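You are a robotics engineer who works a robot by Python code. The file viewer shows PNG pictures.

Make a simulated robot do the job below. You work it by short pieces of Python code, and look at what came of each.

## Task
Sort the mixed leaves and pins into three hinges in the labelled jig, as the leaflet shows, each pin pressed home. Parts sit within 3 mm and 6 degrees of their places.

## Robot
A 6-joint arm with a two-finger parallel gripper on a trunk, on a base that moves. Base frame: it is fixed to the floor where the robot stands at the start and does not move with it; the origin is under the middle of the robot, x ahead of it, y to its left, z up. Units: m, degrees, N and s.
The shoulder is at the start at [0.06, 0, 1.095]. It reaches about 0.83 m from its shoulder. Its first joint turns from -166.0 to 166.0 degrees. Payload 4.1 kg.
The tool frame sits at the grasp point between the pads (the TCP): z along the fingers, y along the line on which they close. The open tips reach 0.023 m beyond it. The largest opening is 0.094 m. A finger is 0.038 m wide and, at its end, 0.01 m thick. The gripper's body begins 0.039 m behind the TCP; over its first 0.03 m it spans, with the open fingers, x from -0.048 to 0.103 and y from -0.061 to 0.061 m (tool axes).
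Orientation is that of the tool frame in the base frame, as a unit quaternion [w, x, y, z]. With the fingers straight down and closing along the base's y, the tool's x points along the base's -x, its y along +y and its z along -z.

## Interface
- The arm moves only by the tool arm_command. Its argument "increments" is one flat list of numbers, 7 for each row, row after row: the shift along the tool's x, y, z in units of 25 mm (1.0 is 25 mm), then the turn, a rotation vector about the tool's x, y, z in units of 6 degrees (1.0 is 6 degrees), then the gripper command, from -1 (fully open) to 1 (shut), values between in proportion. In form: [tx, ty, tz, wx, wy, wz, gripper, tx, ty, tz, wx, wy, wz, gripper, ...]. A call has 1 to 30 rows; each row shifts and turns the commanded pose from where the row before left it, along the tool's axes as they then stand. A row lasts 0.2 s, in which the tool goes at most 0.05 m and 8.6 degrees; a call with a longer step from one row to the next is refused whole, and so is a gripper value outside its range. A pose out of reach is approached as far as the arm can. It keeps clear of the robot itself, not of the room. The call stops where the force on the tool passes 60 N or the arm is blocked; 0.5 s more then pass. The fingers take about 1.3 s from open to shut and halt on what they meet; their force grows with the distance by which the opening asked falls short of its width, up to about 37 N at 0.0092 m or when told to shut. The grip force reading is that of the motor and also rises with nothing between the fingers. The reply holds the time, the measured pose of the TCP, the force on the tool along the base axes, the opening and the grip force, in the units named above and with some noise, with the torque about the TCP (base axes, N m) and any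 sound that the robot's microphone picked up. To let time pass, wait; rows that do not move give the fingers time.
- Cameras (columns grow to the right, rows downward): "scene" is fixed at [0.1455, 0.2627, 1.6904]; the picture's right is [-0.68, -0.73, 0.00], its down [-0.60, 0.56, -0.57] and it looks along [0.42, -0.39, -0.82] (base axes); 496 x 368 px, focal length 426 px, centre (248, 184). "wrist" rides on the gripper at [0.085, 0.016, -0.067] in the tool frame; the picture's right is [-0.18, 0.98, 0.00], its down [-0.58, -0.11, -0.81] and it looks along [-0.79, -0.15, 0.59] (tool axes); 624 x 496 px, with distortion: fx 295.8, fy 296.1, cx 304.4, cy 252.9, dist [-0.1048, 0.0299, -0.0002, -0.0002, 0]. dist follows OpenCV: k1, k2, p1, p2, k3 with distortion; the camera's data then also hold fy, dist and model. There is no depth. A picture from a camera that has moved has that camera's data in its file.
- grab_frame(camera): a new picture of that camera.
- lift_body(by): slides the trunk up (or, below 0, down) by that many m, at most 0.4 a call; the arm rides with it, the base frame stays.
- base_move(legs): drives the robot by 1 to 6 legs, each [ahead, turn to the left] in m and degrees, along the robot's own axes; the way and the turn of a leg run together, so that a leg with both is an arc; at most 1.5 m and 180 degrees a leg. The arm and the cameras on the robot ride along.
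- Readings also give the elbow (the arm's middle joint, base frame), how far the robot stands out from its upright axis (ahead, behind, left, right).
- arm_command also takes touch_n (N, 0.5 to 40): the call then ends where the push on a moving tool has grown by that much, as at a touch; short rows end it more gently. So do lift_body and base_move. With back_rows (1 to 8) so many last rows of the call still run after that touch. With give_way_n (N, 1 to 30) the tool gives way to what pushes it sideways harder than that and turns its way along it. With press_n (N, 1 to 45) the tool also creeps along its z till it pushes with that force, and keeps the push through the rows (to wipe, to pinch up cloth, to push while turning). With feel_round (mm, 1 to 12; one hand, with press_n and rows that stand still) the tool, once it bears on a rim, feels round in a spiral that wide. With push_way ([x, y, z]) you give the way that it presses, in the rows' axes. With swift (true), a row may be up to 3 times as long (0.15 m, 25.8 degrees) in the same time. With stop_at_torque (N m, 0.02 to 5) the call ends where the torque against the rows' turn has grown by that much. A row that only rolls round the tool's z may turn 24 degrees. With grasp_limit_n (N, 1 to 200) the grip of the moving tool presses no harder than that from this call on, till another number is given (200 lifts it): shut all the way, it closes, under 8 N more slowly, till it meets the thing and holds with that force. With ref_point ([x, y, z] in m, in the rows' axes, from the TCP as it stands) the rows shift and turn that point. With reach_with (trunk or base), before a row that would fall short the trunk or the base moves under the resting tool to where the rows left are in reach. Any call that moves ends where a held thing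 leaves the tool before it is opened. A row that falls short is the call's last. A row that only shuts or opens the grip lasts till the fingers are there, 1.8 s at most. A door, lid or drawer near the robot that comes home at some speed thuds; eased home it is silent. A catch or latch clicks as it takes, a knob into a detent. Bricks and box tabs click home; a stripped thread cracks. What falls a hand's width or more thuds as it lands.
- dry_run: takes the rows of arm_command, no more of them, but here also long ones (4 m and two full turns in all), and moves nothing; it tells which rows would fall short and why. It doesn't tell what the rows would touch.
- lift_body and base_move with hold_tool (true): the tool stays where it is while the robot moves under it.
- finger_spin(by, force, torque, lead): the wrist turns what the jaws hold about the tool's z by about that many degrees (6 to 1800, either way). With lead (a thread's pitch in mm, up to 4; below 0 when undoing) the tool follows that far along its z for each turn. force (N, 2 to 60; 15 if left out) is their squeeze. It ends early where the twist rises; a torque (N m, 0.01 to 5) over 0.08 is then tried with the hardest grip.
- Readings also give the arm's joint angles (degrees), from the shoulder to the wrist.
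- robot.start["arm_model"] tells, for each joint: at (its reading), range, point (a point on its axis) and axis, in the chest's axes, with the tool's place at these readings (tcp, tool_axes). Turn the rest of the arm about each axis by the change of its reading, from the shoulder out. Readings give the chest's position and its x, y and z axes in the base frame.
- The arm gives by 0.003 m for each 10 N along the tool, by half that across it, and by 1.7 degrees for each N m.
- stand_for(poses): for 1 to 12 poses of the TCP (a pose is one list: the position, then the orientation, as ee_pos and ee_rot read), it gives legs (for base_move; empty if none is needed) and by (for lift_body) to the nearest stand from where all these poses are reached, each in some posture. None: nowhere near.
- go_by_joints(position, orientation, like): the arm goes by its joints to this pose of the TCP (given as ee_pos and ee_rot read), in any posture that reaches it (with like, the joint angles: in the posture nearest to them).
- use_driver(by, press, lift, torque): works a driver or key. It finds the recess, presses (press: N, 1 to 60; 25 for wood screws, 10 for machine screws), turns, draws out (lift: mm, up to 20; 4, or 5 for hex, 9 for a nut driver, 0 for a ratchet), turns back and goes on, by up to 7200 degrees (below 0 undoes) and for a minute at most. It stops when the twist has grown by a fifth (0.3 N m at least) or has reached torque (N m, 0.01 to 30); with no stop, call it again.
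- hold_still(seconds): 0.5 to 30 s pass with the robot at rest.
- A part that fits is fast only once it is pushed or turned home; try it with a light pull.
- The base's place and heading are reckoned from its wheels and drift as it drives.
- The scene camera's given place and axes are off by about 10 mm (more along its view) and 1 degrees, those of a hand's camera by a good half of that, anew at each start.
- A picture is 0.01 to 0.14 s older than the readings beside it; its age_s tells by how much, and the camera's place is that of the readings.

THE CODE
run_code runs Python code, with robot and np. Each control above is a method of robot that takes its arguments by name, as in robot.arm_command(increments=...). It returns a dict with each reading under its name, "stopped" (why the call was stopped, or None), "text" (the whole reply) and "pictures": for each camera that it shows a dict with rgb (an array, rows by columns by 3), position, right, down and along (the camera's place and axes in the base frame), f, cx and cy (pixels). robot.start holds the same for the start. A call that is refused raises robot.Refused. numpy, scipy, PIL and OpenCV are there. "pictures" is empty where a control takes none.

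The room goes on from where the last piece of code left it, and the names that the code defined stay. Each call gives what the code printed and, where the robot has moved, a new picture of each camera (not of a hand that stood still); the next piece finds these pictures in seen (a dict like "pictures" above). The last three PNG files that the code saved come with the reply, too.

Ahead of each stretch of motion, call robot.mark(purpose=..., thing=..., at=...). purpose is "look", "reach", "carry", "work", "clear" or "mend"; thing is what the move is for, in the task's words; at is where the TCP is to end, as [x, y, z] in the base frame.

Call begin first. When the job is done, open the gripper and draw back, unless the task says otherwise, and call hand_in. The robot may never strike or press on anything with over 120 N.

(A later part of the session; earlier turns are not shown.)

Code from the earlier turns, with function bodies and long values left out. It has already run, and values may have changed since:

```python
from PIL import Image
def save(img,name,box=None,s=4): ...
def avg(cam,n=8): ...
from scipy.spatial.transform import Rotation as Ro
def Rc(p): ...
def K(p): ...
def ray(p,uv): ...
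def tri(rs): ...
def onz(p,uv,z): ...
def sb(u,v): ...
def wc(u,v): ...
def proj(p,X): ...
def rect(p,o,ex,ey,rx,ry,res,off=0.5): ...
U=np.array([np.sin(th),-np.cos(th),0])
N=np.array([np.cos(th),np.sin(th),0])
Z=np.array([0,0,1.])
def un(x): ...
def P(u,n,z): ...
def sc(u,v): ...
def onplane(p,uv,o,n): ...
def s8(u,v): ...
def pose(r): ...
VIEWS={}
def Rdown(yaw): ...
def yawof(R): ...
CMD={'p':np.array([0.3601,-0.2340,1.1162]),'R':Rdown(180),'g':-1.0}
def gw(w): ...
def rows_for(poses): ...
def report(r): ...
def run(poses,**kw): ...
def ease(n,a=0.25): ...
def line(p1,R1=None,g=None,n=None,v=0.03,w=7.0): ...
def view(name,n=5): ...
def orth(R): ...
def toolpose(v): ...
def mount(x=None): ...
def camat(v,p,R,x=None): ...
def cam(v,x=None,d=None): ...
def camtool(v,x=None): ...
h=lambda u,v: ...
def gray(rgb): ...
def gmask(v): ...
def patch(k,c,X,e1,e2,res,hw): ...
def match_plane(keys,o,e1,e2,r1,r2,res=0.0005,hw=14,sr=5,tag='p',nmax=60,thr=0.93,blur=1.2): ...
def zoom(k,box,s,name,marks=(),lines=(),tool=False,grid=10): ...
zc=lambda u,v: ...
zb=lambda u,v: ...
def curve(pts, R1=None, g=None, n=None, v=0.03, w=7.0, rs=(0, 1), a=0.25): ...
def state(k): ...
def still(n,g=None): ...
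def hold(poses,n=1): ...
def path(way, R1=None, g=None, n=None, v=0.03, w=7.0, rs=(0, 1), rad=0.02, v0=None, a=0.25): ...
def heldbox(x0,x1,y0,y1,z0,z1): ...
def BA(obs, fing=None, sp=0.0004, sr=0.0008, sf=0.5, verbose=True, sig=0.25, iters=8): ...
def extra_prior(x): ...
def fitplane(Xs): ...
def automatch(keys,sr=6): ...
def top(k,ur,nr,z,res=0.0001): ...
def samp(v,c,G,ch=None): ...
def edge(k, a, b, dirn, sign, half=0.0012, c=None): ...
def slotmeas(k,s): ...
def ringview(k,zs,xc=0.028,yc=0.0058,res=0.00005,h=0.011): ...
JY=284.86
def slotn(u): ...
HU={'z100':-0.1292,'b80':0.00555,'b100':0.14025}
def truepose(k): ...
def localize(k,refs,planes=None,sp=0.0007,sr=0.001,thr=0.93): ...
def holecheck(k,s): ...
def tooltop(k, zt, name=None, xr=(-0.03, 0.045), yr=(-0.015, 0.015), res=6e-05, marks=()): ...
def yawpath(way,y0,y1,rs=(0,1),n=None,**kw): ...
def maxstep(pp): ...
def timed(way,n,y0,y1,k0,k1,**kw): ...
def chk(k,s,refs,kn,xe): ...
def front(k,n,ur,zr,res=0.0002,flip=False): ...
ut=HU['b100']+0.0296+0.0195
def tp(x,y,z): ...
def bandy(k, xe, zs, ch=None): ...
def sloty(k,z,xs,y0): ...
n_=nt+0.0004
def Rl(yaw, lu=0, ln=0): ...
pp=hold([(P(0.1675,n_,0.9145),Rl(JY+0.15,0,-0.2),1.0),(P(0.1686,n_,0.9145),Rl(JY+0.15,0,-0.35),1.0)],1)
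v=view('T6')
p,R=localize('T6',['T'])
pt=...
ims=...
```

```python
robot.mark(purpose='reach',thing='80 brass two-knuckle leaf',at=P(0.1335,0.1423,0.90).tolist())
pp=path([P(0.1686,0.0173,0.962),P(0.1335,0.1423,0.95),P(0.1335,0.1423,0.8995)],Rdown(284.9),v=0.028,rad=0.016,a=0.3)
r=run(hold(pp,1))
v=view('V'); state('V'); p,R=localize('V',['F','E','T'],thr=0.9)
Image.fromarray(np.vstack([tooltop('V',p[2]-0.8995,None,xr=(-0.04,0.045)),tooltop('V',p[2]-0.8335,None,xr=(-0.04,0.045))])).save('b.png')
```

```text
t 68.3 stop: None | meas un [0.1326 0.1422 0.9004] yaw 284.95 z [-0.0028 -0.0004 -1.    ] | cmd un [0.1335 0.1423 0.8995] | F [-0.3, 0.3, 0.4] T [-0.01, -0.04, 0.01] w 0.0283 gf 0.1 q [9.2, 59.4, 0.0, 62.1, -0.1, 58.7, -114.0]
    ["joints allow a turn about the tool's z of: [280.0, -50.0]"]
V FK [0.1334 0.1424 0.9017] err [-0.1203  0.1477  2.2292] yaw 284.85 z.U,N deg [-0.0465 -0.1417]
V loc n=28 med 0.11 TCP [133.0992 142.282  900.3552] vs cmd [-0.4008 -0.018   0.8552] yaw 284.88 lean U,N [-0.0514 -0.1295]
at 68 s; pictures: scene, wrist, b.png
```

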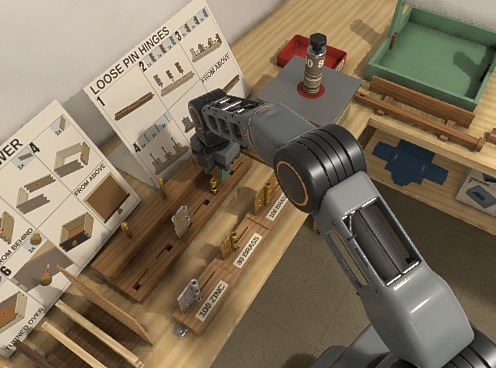

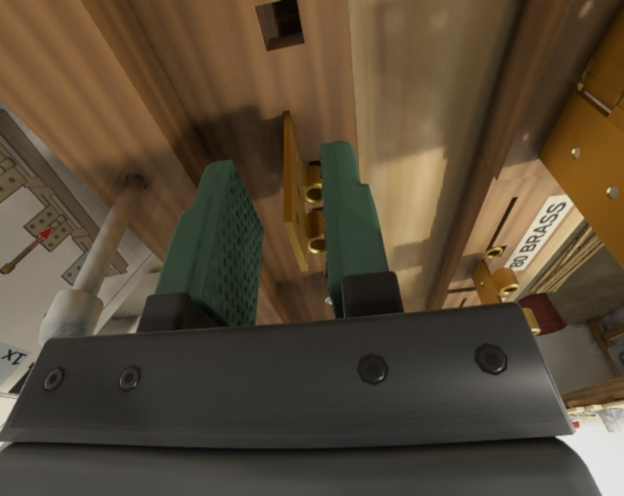

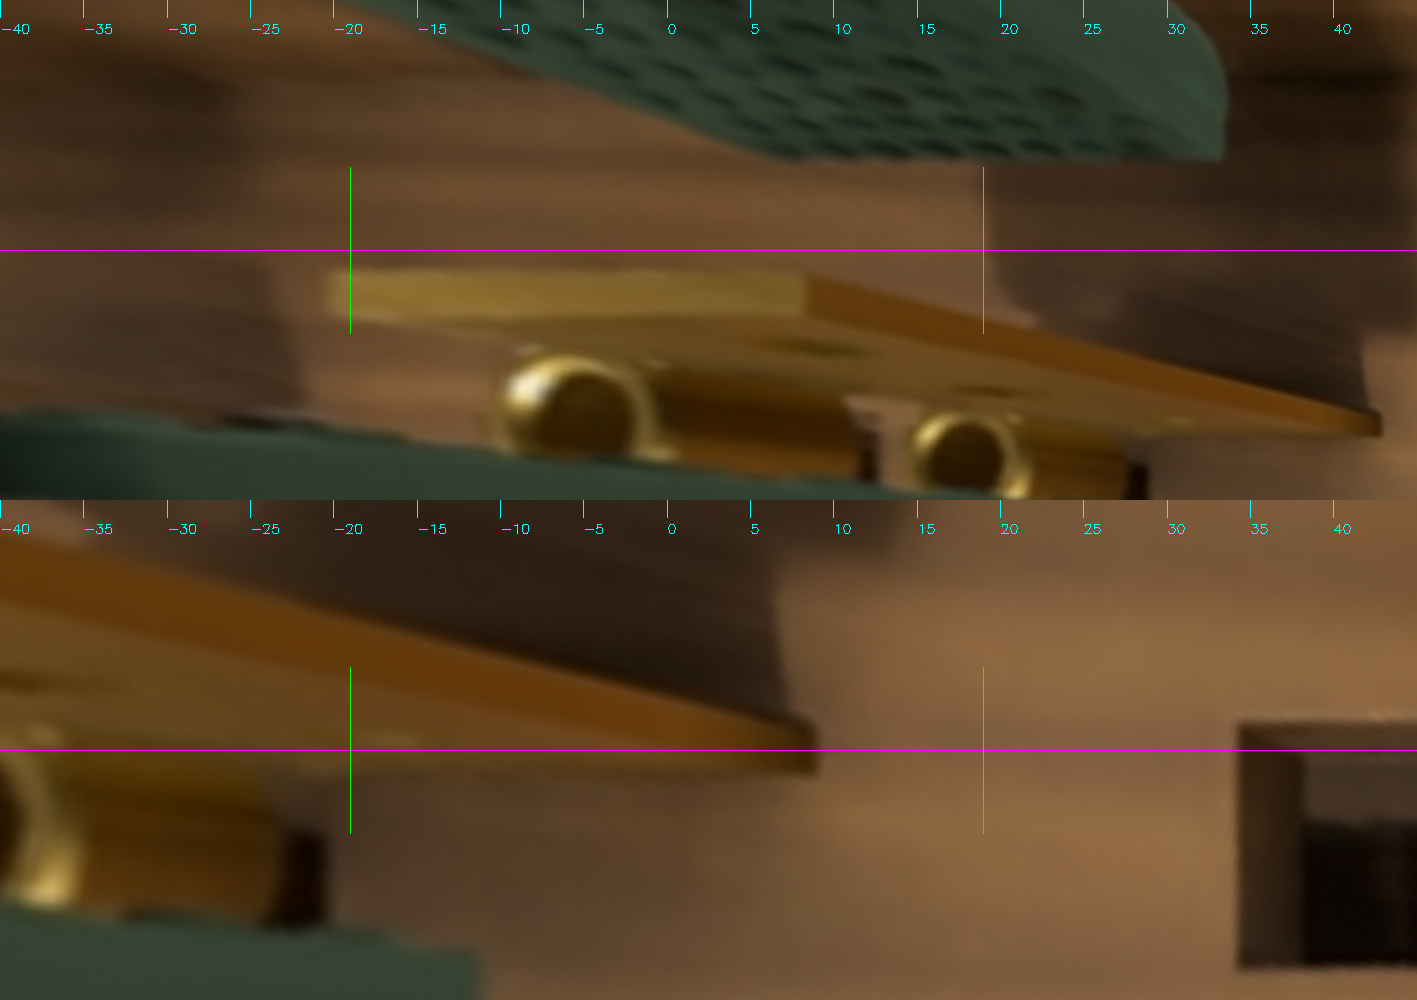

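```python
q=P(0.1343,0.1424,0.8995)
r=run([(q,Rdown(285.0),gw(0.02))]+[(q,Rdown(285.0),1.0)]*3)
v=view('W'); v['held']=heldbox(-.037,.014,-.002,.013,-.008,.07); p,R=localize('W',['V'],thr=0.9)
Image.fromarray(np.vstack([tooltop('W',p[2]-0.8335,None,xr=(-0.04,0.045))])).save('b.png')
print(bandy('W',0.0078,[0.04,0.05,0.058])[:,[0,1,4]])
```

```text
t 69.8 stop: None | meas un [0.1344 0.1413 0.9014] yaw 284.95 z [-0.0028 -0.0004 -1.    ] | cmd un [0.1343 0.1424 0.8995] | F [0.6, -0.1, 0.2] T [-0.02, -0.04, 0.0] w 0.0021 gf 37.1 q [9.4, 59.6, 0.0, 61.7, -0.1, 58.9, -114.2]
    ['mean force: [0.61, 0.13, 0.1]', "joints allow a turn about the tool's z of: [280.0, -50.0]"]
W loc n=36 med 0.11 TCP [135.3661 142.5264 900.7506] vs cmd [1.0661 0.1264 1.2506] yaw 284.87 lean U,N [ 0.0286 -0.034 ]
[[40.   -0.65  1.85]
 [50.   -0.7   1.9 ]
 [58.   -0.7   2.8 ]]
at 70 s; pictures: scene, wrist, b.png
```

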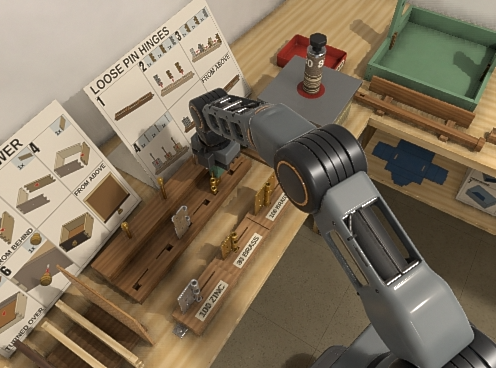

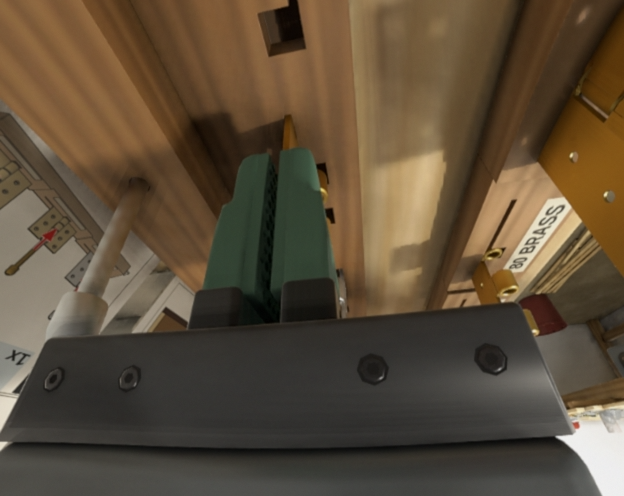

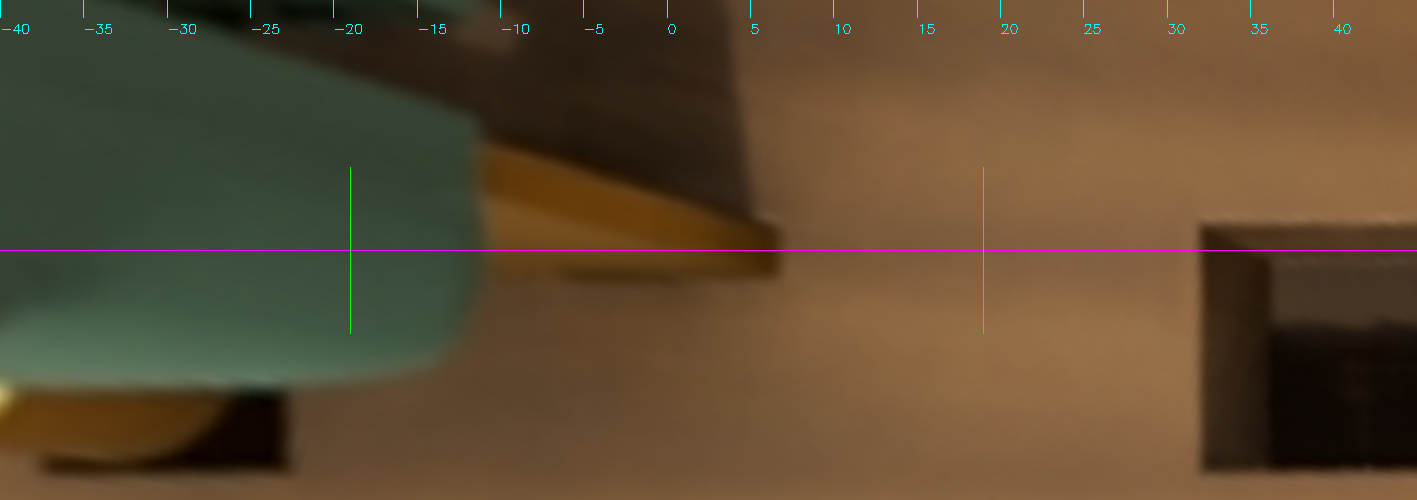

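```python
ax=0.030; ut=HU['b80']+ax+0.0185; nt=slotn(ut)
robot.mark(purpose='carry',thing='80 brass two-knuckle leaf',at=P(ut,nt,0.90).tolist())
pp=path([P(0.1343,0.1424,0.943),P(0.115,0.10,0.943),P(ut,0.06,0.94),P(ut,nt,0.933),P(ut,nt,0.919)],Rdown(JY),v=0.022,rad=0.013,a=0.3)
r=run(hold(pp,2))
v=view('X'); v['held']=heldbox(-.037,.008,-.002,.013,-.008,.082)
p,R=localize('X',['K','F','G'],thr=0.9)
save(v['rgb'],'a.png',(200,0,420,220),4)
sloty('X',p[2]-0.8333,[(0.006,0.0095)],0); print(bandy('X',0.0062,[0.05,0.06,0.07])[:,[0,1,4]])
Image.fromarray(np.vstack([tooltop('X',0.0813,None,xr=(-0.03,0.045)),tooltop('X',p[2]-0.8333,None,xr=(-0.03,0.045))])).save('b.png')
```

```text
t 72.7 stop: None | meas un [0.0529 0.0166 0.9219] yaw 284.95 z [-0.0028 -0.0004 -1.    ] | cmd un [0.0541 0.0175 0.919 ] | F [0.7, 1.0, -1.1] T [0.01, -0.03, 0.01] w 0.0021 gf 37.2 q [6.4, 33.9, 0.0, 106.4, -0.2, 40.0, -111.2]
    ['mean force: [0.66, 0.06, -0.89]', "joints allow a turn about the tool's z of: [280.0, -60.0]"]
X loc n=38 med 0.17 TCP [ 53.6337  17.447  920.3168] vs cmd [-0.4163 -0.0679  1.3168] yaw 284.95 lean U,N [-0.0056 -0.0744]
x 0.006 0.0095 back -1.88 front 1.39 mid -0.25
[[50.   -1.15  1.2 ]
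 [60.   -1.2   1.3 ]
 [70.   -1.25  2.7 ]]
at 73 s; pictures: scene, wrist, a.png, b.png
```

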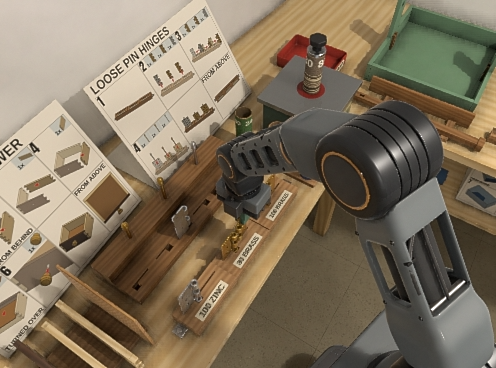

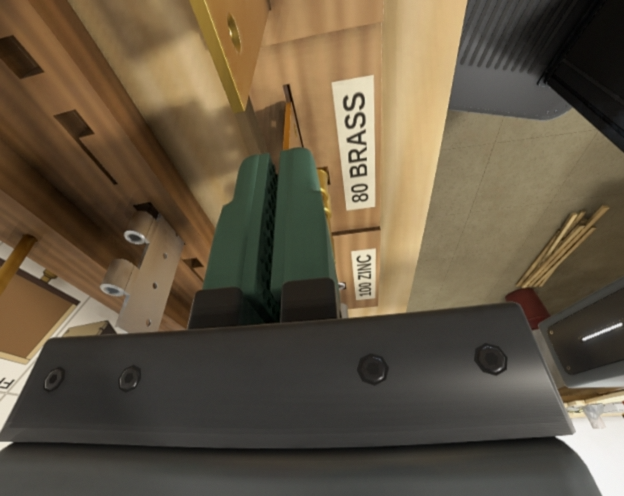

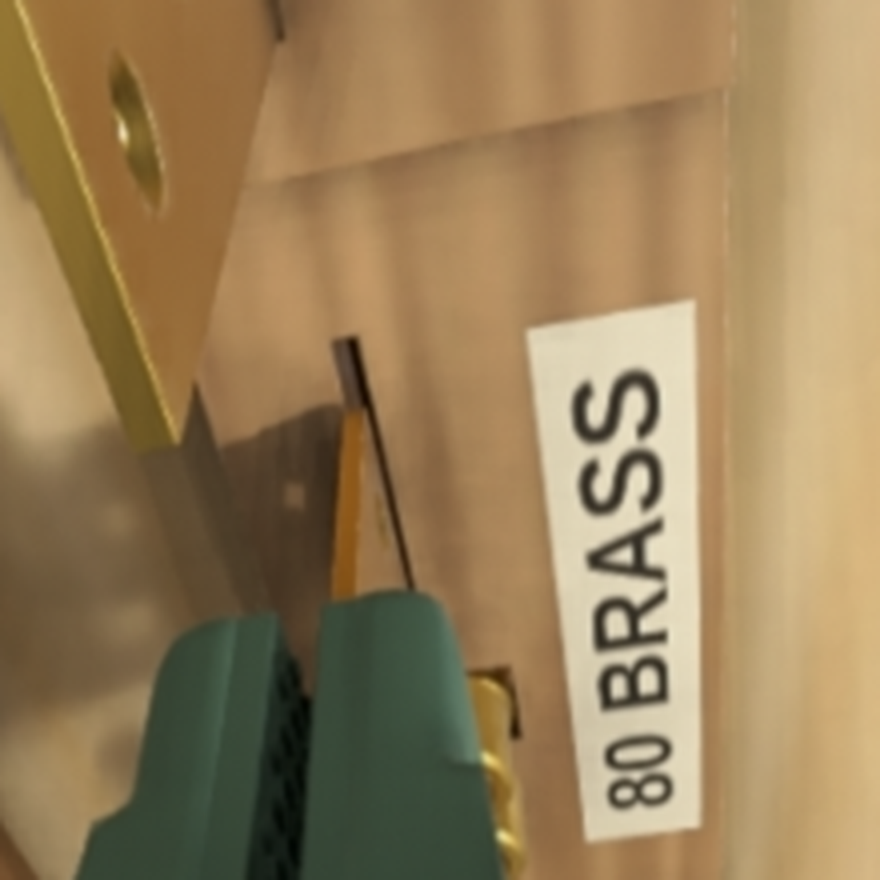

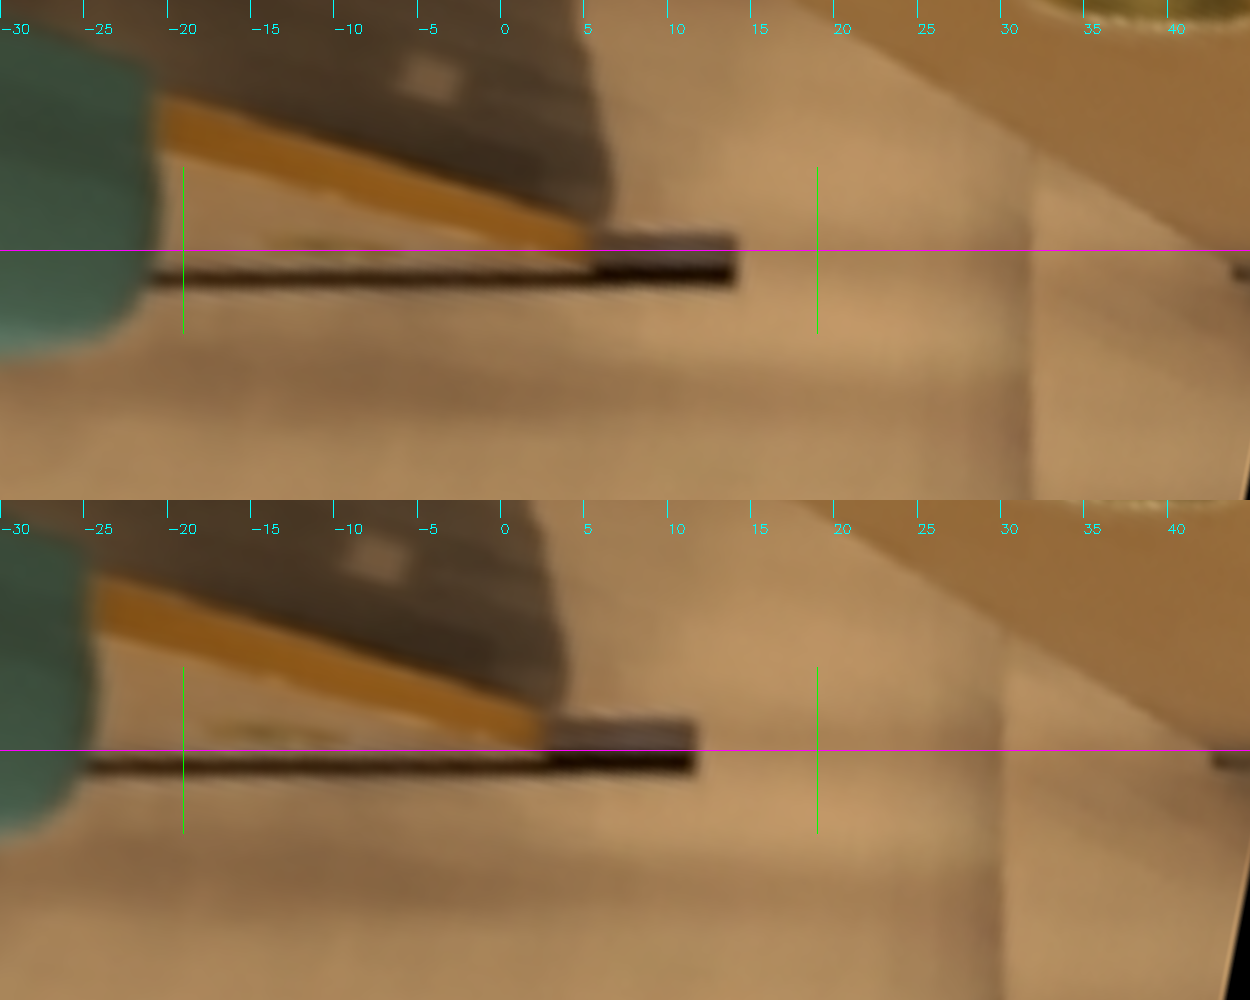

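```python
u_,n_=ut,nt-0.0001
pp=[(P(u_,n_,z),Rdown(JY),1.0) for z in (0.9172,0.915,0.9128,0.9105,0.9075,0.904,0.9012,0.8998,0.899)]
r=run(pp,touch_n=4)
v=view('X2'); v['held']=VIEWS['X']['held']
p,R=localize('X2',['X'])
sloty('X2',p[2]-0.8333,[(0.008,0.010)],0)
```

```text
t 74.8 stop: None | meas un [0.0545 0.0175 0.9017] yaw 284.95 z [-0.0028 -0.0004 -1.    ] | cmd un [0.0541 0.0174 0.899 ] | F [-0.4, -0.1, -0.4] T [0.02, -0.01, -0.03] w 0.0021 gf 37.0 q [6.5, 36.5, 0.0, 106.3, -0.1, 37.4, -111.3]
    ["joints allow a turn about the tool's z of: [280.0, -60.0]"]
X2 loc n=24 med 0.13 TCP [ 54.0048  17.3187 900.1777] vs cmd [-0.0452 -0.0962  1.1777] yaw 284.95 lean U,N [-0.0308 -0.1596]
x 0.008 0.01 back -2.01 front 1.36 mid -0.32
at 75 s; pictures: scene, wrist
```

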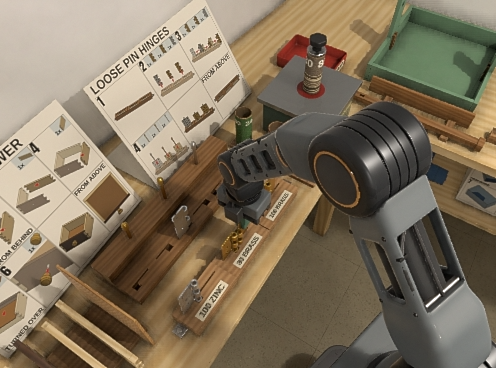

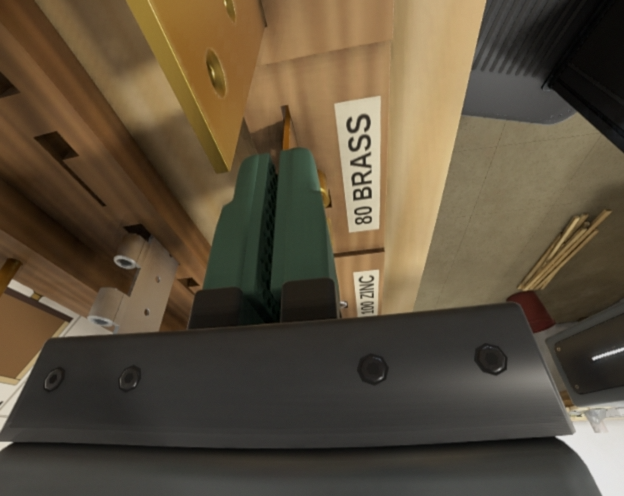

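```python
robot.mark(purpose='work',thing='slide the 80 brass second leaf into the knuckles',at=P(0.0352,0.0174,0.90).tolist())
pp=[(P(u,n_,0.899),CMD['R'],1.0) for u in (0.053,0.0512,0.0492,0.047,0.0445,0.0418,0.039,0.037,0.0356,0.0348,0.0348)]
r=run(pp,touch_n=5)
v=view('X3'); v['held']=VIEWS['X']['held']
p,R=localize('X3',['X'])
sloty('X3',p[2]-0.8333,[(0.012,0.026)],0)
print('axis',un(p+R@tp(-0.030,0.0058,0.05))*1e3)
save(v['rgb'],'a.png',(270,110,370,280),7)
```

```text
t 77.1 stop: None | meas un [0.0352 0.0166 0.9005] yaw 284.95 z [-0.0012 -0.0016 -1.    ] | cmd un [0.0348 0.0174 0.899 ] | F [0.6, -1.7, 0.3] T [0.01, -0.05, -0.02] w 0.0021 gf 37.6 q [4.3, 35.6, 0.0, 107.9, -0.2, 36.5, -109.0]
    ["joints allow a turn about the tool's z of: [280.0, -60.0]"]
X3 loc n=17 med 0.07 TCP [ 35.4544  17.1817 900.348 ] vs cmd [ 0.6544 -0.2332  1.348 ] yaw 284.93 lean U,N [ 0.1596 -0.0158]
x 0.012 0.026 back -2.08 front 1.22 mid -0.43
axis [  5.5865  11.4054 850.2663]
at 77 s; pictures: scene, wrist, a.png
```

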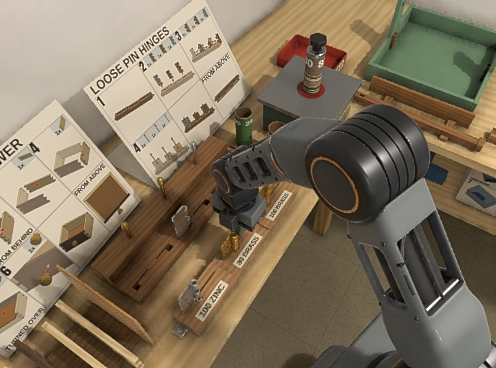

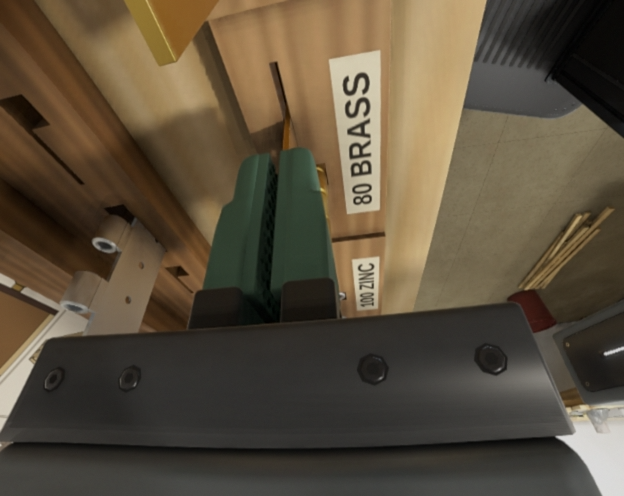

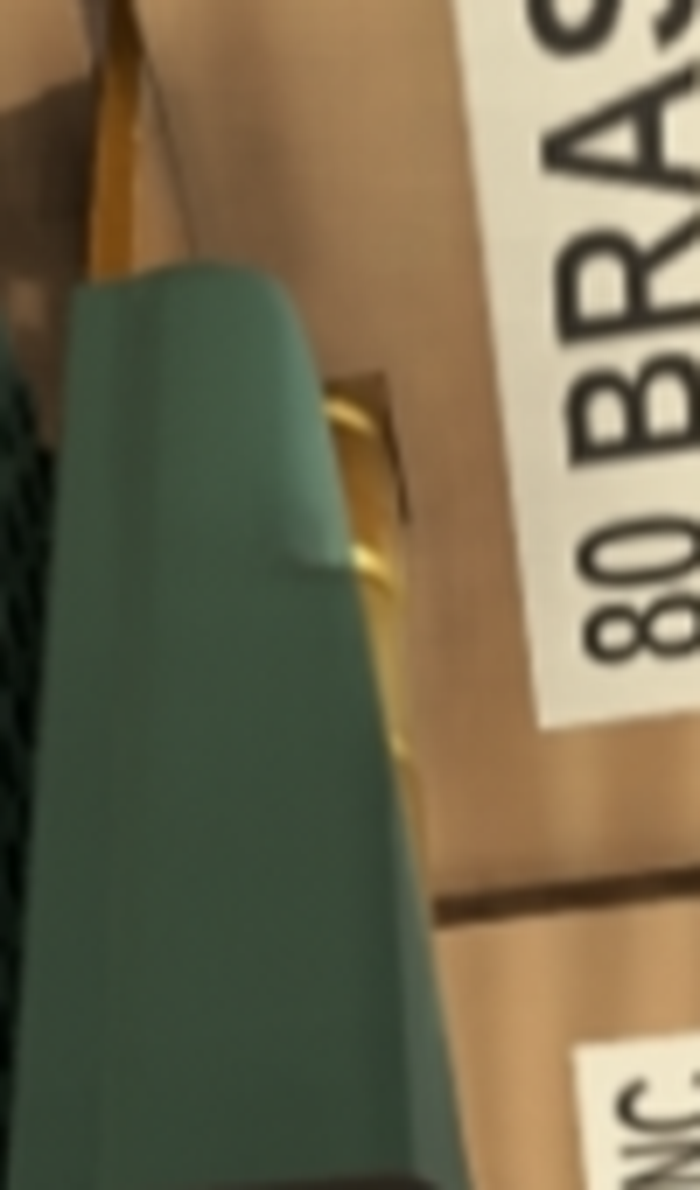

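```python
q=P(0.0344,n_,0.899)
r=run([(q,CMD['R'],1.0)]*2)
robot.mark(purpose='clear',thing='80 brass two-knuckle leaf',at=P(0.0344,n_,0.95).tolist())
r=run(still(1,gw(0.028)))
v=view('X4'); v['held']=VIEWS['X']['held']; p,R=localize('X4',['X'])
save(v['rgb'],'a.png',(250,90,370,300),6)
```

```text
t 77.9 stop: None | meas un [0.0344 0.016  0.9016] yaw 284.86 z [-0.0056 -0.0007 -1.    ] | cmd un [0.0344 0.0174 0.899 ] | F [-0.4, -0.1, 0.4] T [0.03, -0.04, -0.01] w 0.0021 gf 36.7 q [4.2, 35.8, 0.0, 107.7, -0.2, 36.8, -108.9]
    ["joints allow a turn about the tool's z of: [280.0, -60.0]"]
t 79.3 stop: None | meas un [0.0344 0.0159 0.9015] yaw 284.86 z [-0.0028 -0.0004 -1.    ] | cmd un [0.0344 0.0174 0.899 ] | F [0.8, -0.3, 0.3] T [-0.01, -0.01, -0.03] w 0.0282 gf 0.1 q [4.2, 35.7, 0.0, 107.8, -0.1, 36.7, -109.0]
    ['mean force: [0.03, -0.13, 0.21]', "joints allow a turn about the tool's z of: [280.0, -60.0]"]
X4 loc n=6 med 0.05 TCP [ 35.0736  17.7743 900.2288] vs cmd [0.6736 0.3594 1.2288] yaw 284.95 lean U,N [-0.0591 -0.1059]
at 79 s; pictures: scene, wrist, a.png
```

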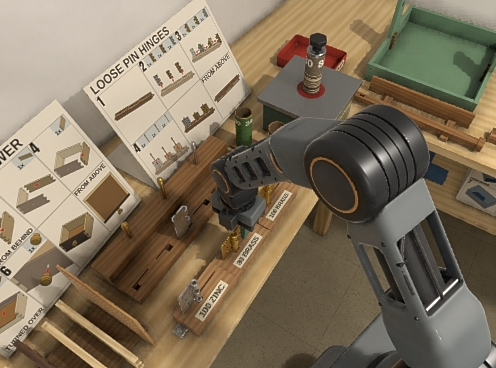

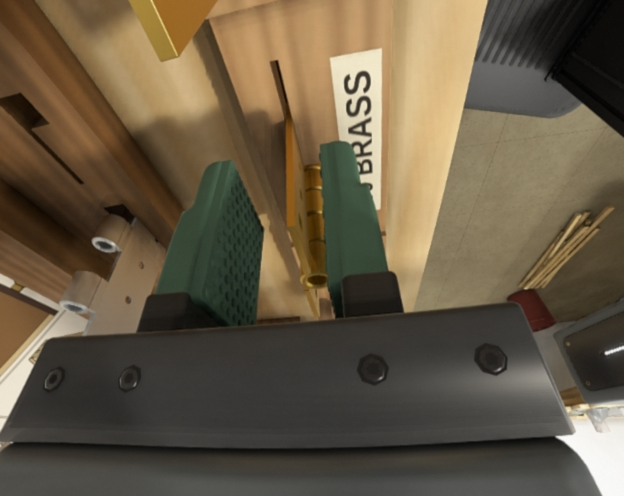

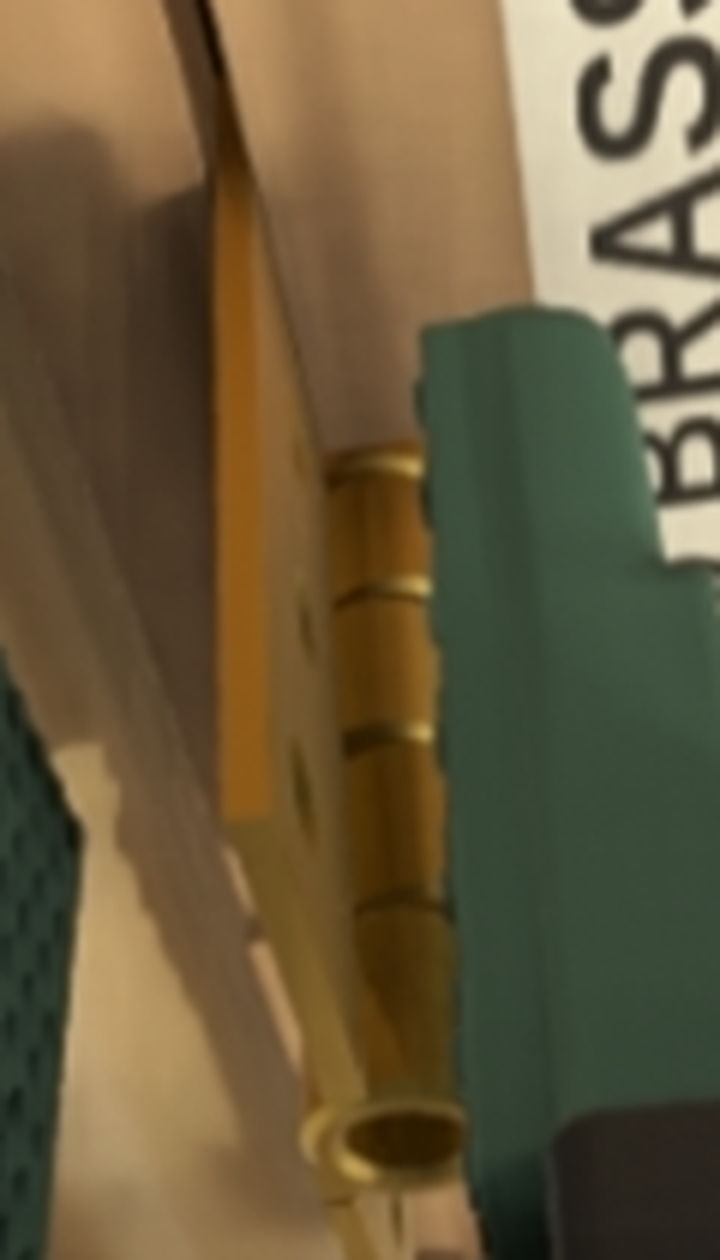

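```python
Image.fromarray(np.vstack([tooltop('X4',0.9002-0.8994,None,xr=(-0.07,0.02)),tooltop('T6',0.9160-0.9194,None,xr=(-0.07,0.02))])).save('b.png')
```

```text
at 79 s; pictures: b.png
```

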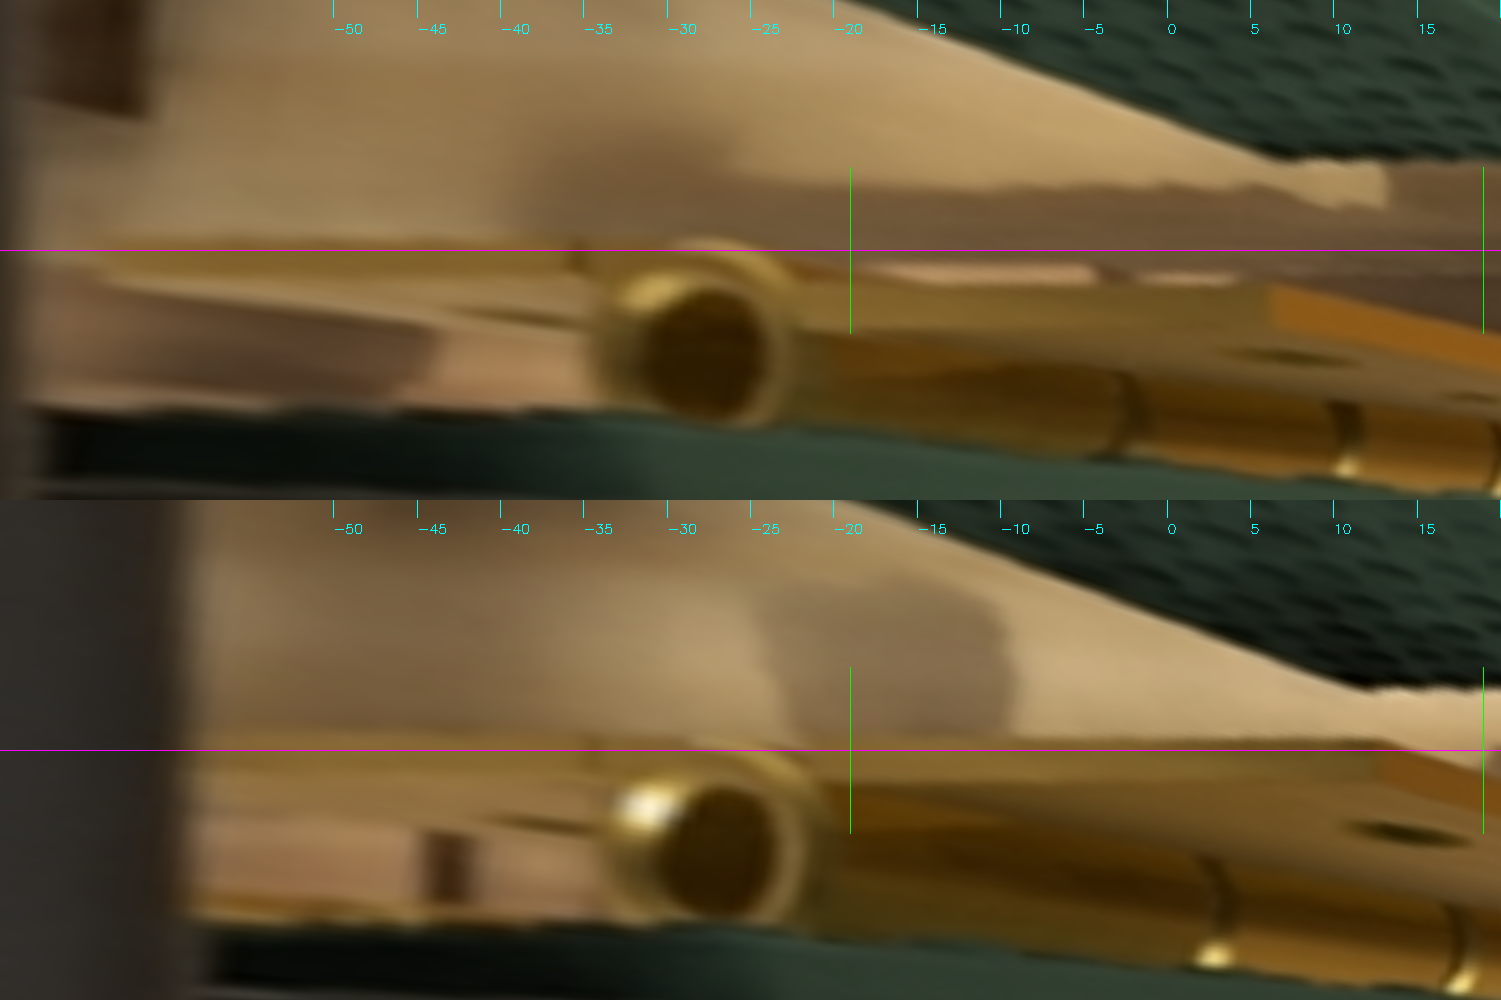

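```python
save(VIEWS['A']['rgb'],'a.png',(20,170,130,290),10)
save(VIEWS['W']['rgb'],'b.png',(0,170,110,290),10)
```

```text
at 79 s; pictures: a.png, b.png
```

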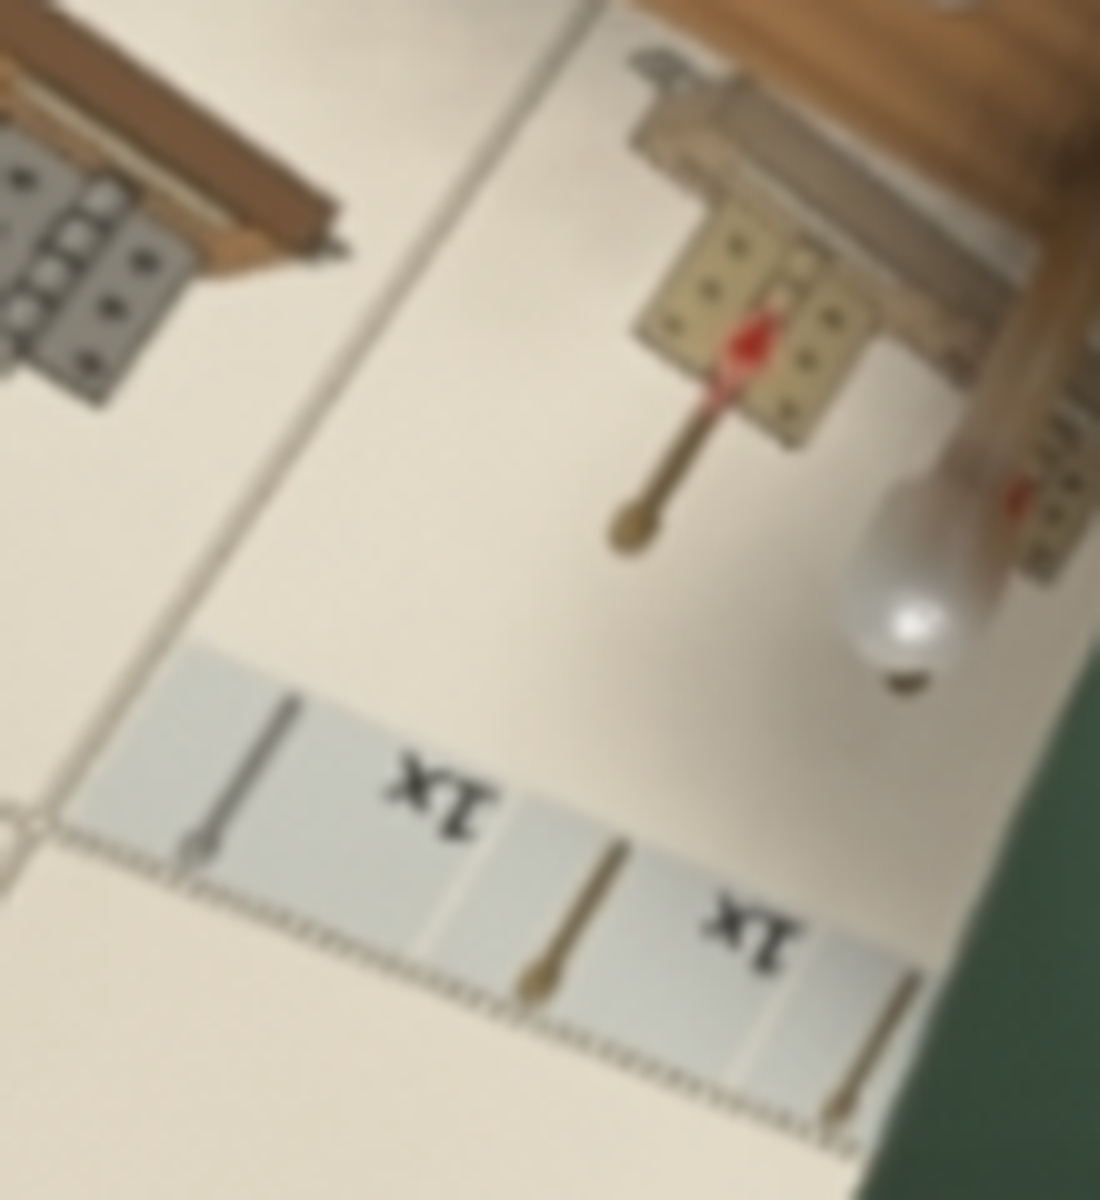

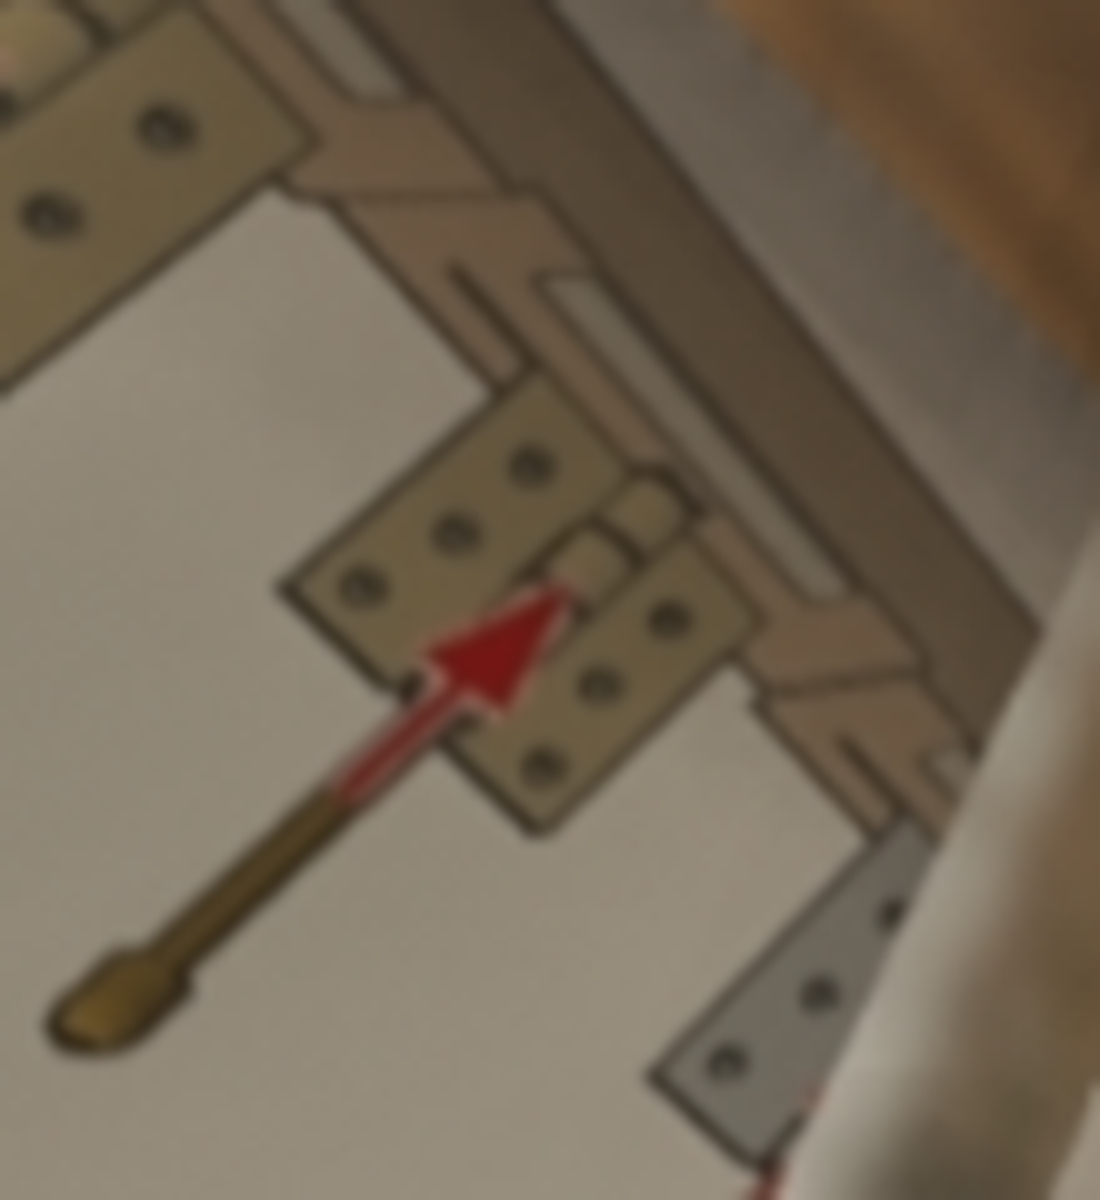

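```python
robot.mark(purpose='mend',thing='stand the 80 brass second leaf upright',at=P(0.0344,0.0167,0.90).tolist())
q=P(0.0344,n_-0.0007,0.899)
r=run([(q,Rl(JY,0,-0.1),gw(0.02))]+[(q,Rl(JY,0,-0.1),1.0)]*3)
v=view('X5'); v['held']=VIEWS['X']['held']
p,R=localize('X5',['X'])
sloty('X5',p[2]-0.8333,[(0.012,0.026)],-0.0004)
print('axis',un(p+R@tp(-0.030,0.0058,0.05))*1e3)
print(bandy('X5',0.0062,[0.05,0.06])[:,[0,1,4]])
save(v['rgb'],'a.png',(270,110,370,280),7)
```

```text
t 80.8 stop: None | meas un [0.0343 0.0168 0.9007] yaw 284.86 z [-0.0028 -0.0004 -1.    ] | cmd un [0.0344 0.0167 0.899 ] | F [1.4, 0.8, 0.0] T [0.0, -0.08, -0.02] w 0.0022 gf 37.1 q [4.2, 35.5, 0.0, 108.1, -0.1, 36.4, -109.0]
    ['mean force: [1.37, 0.34, -0.21]', "joints allow a turn about the tool's z of: [280.0, -60.0]"]
X5 loc n=17 med 0.06 TCP [ 34.6012  16.875  900.0523] vs cmd [0.2012 0.1601 1.0523] yaw 284.97 lean U,N [0.0329 0.032 ]
x 0.012 0.026 back -2.28 front 1.01 mid -0.63
axis [  4.627   11.1184 850.0319]
[[50.   -1.5   0.8 ]
 [60.   -1.5   0.85]]
at 81 s; pictures: scene, wrist, a.png
```

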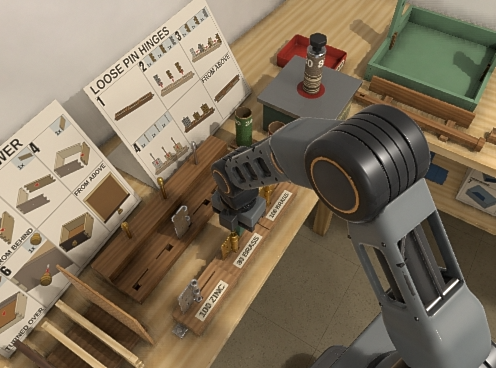

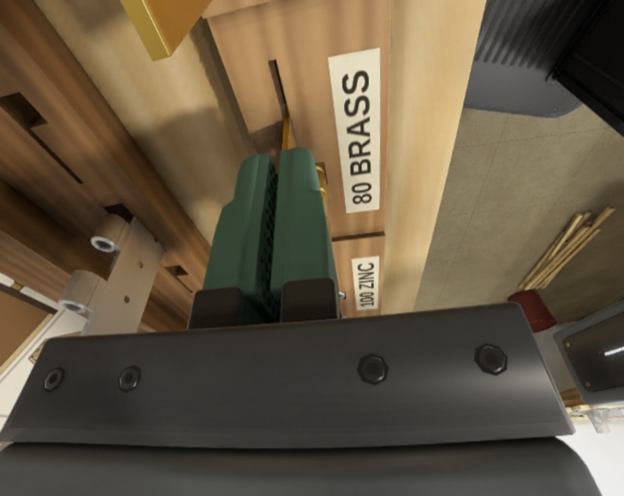

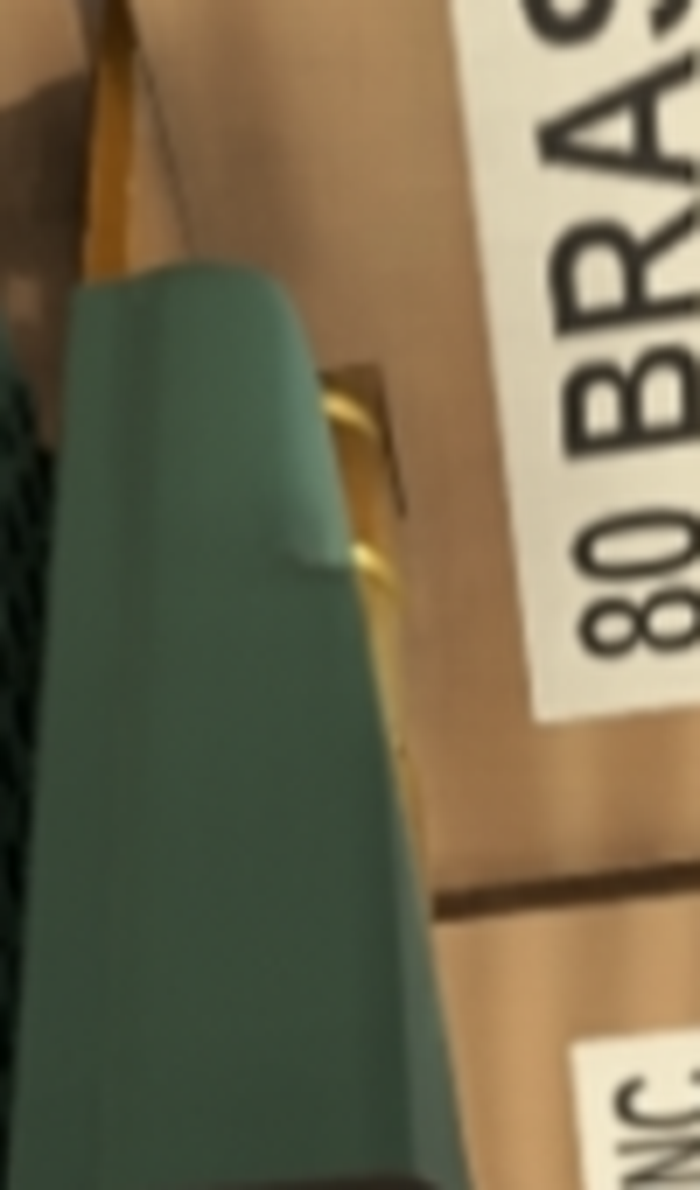

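```python
robot.mark(purpose='clear',thing='80 brass two-knuckle leaf',at=P(0.0344,0.0167,0.95).tolist())
r=run(still(1,gw(0.028)))
v=view('X6'); v['held']=VIEWS['X']['held']; p,R=localize('X6',['X'])
save(v['rgb'],'a.png',(250,90,370,300),5)
tooltop('X6',0.9002-0.8994,'b.png',xr=(-0.07,0.02));
```

```text
t 81.8 stop: None | meas un [0.0343 0.0167 0.9006] yaw 284.86 z [-0.0028 -0.0004 -1.    ] | cmd un [0.0344 0.0167 0.899 ] | F [0.2, -0.1, -0.1] T [-0.01, 0.0, 0.0] w 0.0282 gf 0.0 q [4.2, 35.6, 0.0, 108.1, -0.1, 36.4, -109.0]
    ['mean force: [0.44, -0.06, 0.42]', "joints allow a turn about the tool's z of: [280.0, -60.0]"]
X6 loc n=6 med 0.06 TCP [ 34.7114  16.8152 900.1263] vs cmd [0.3114 0.1004 1.1263] yaw 284.86 lean U,N [0.0246 0.0184]
at 82 s; pictures: scene, wrist, a.png, b.png
```

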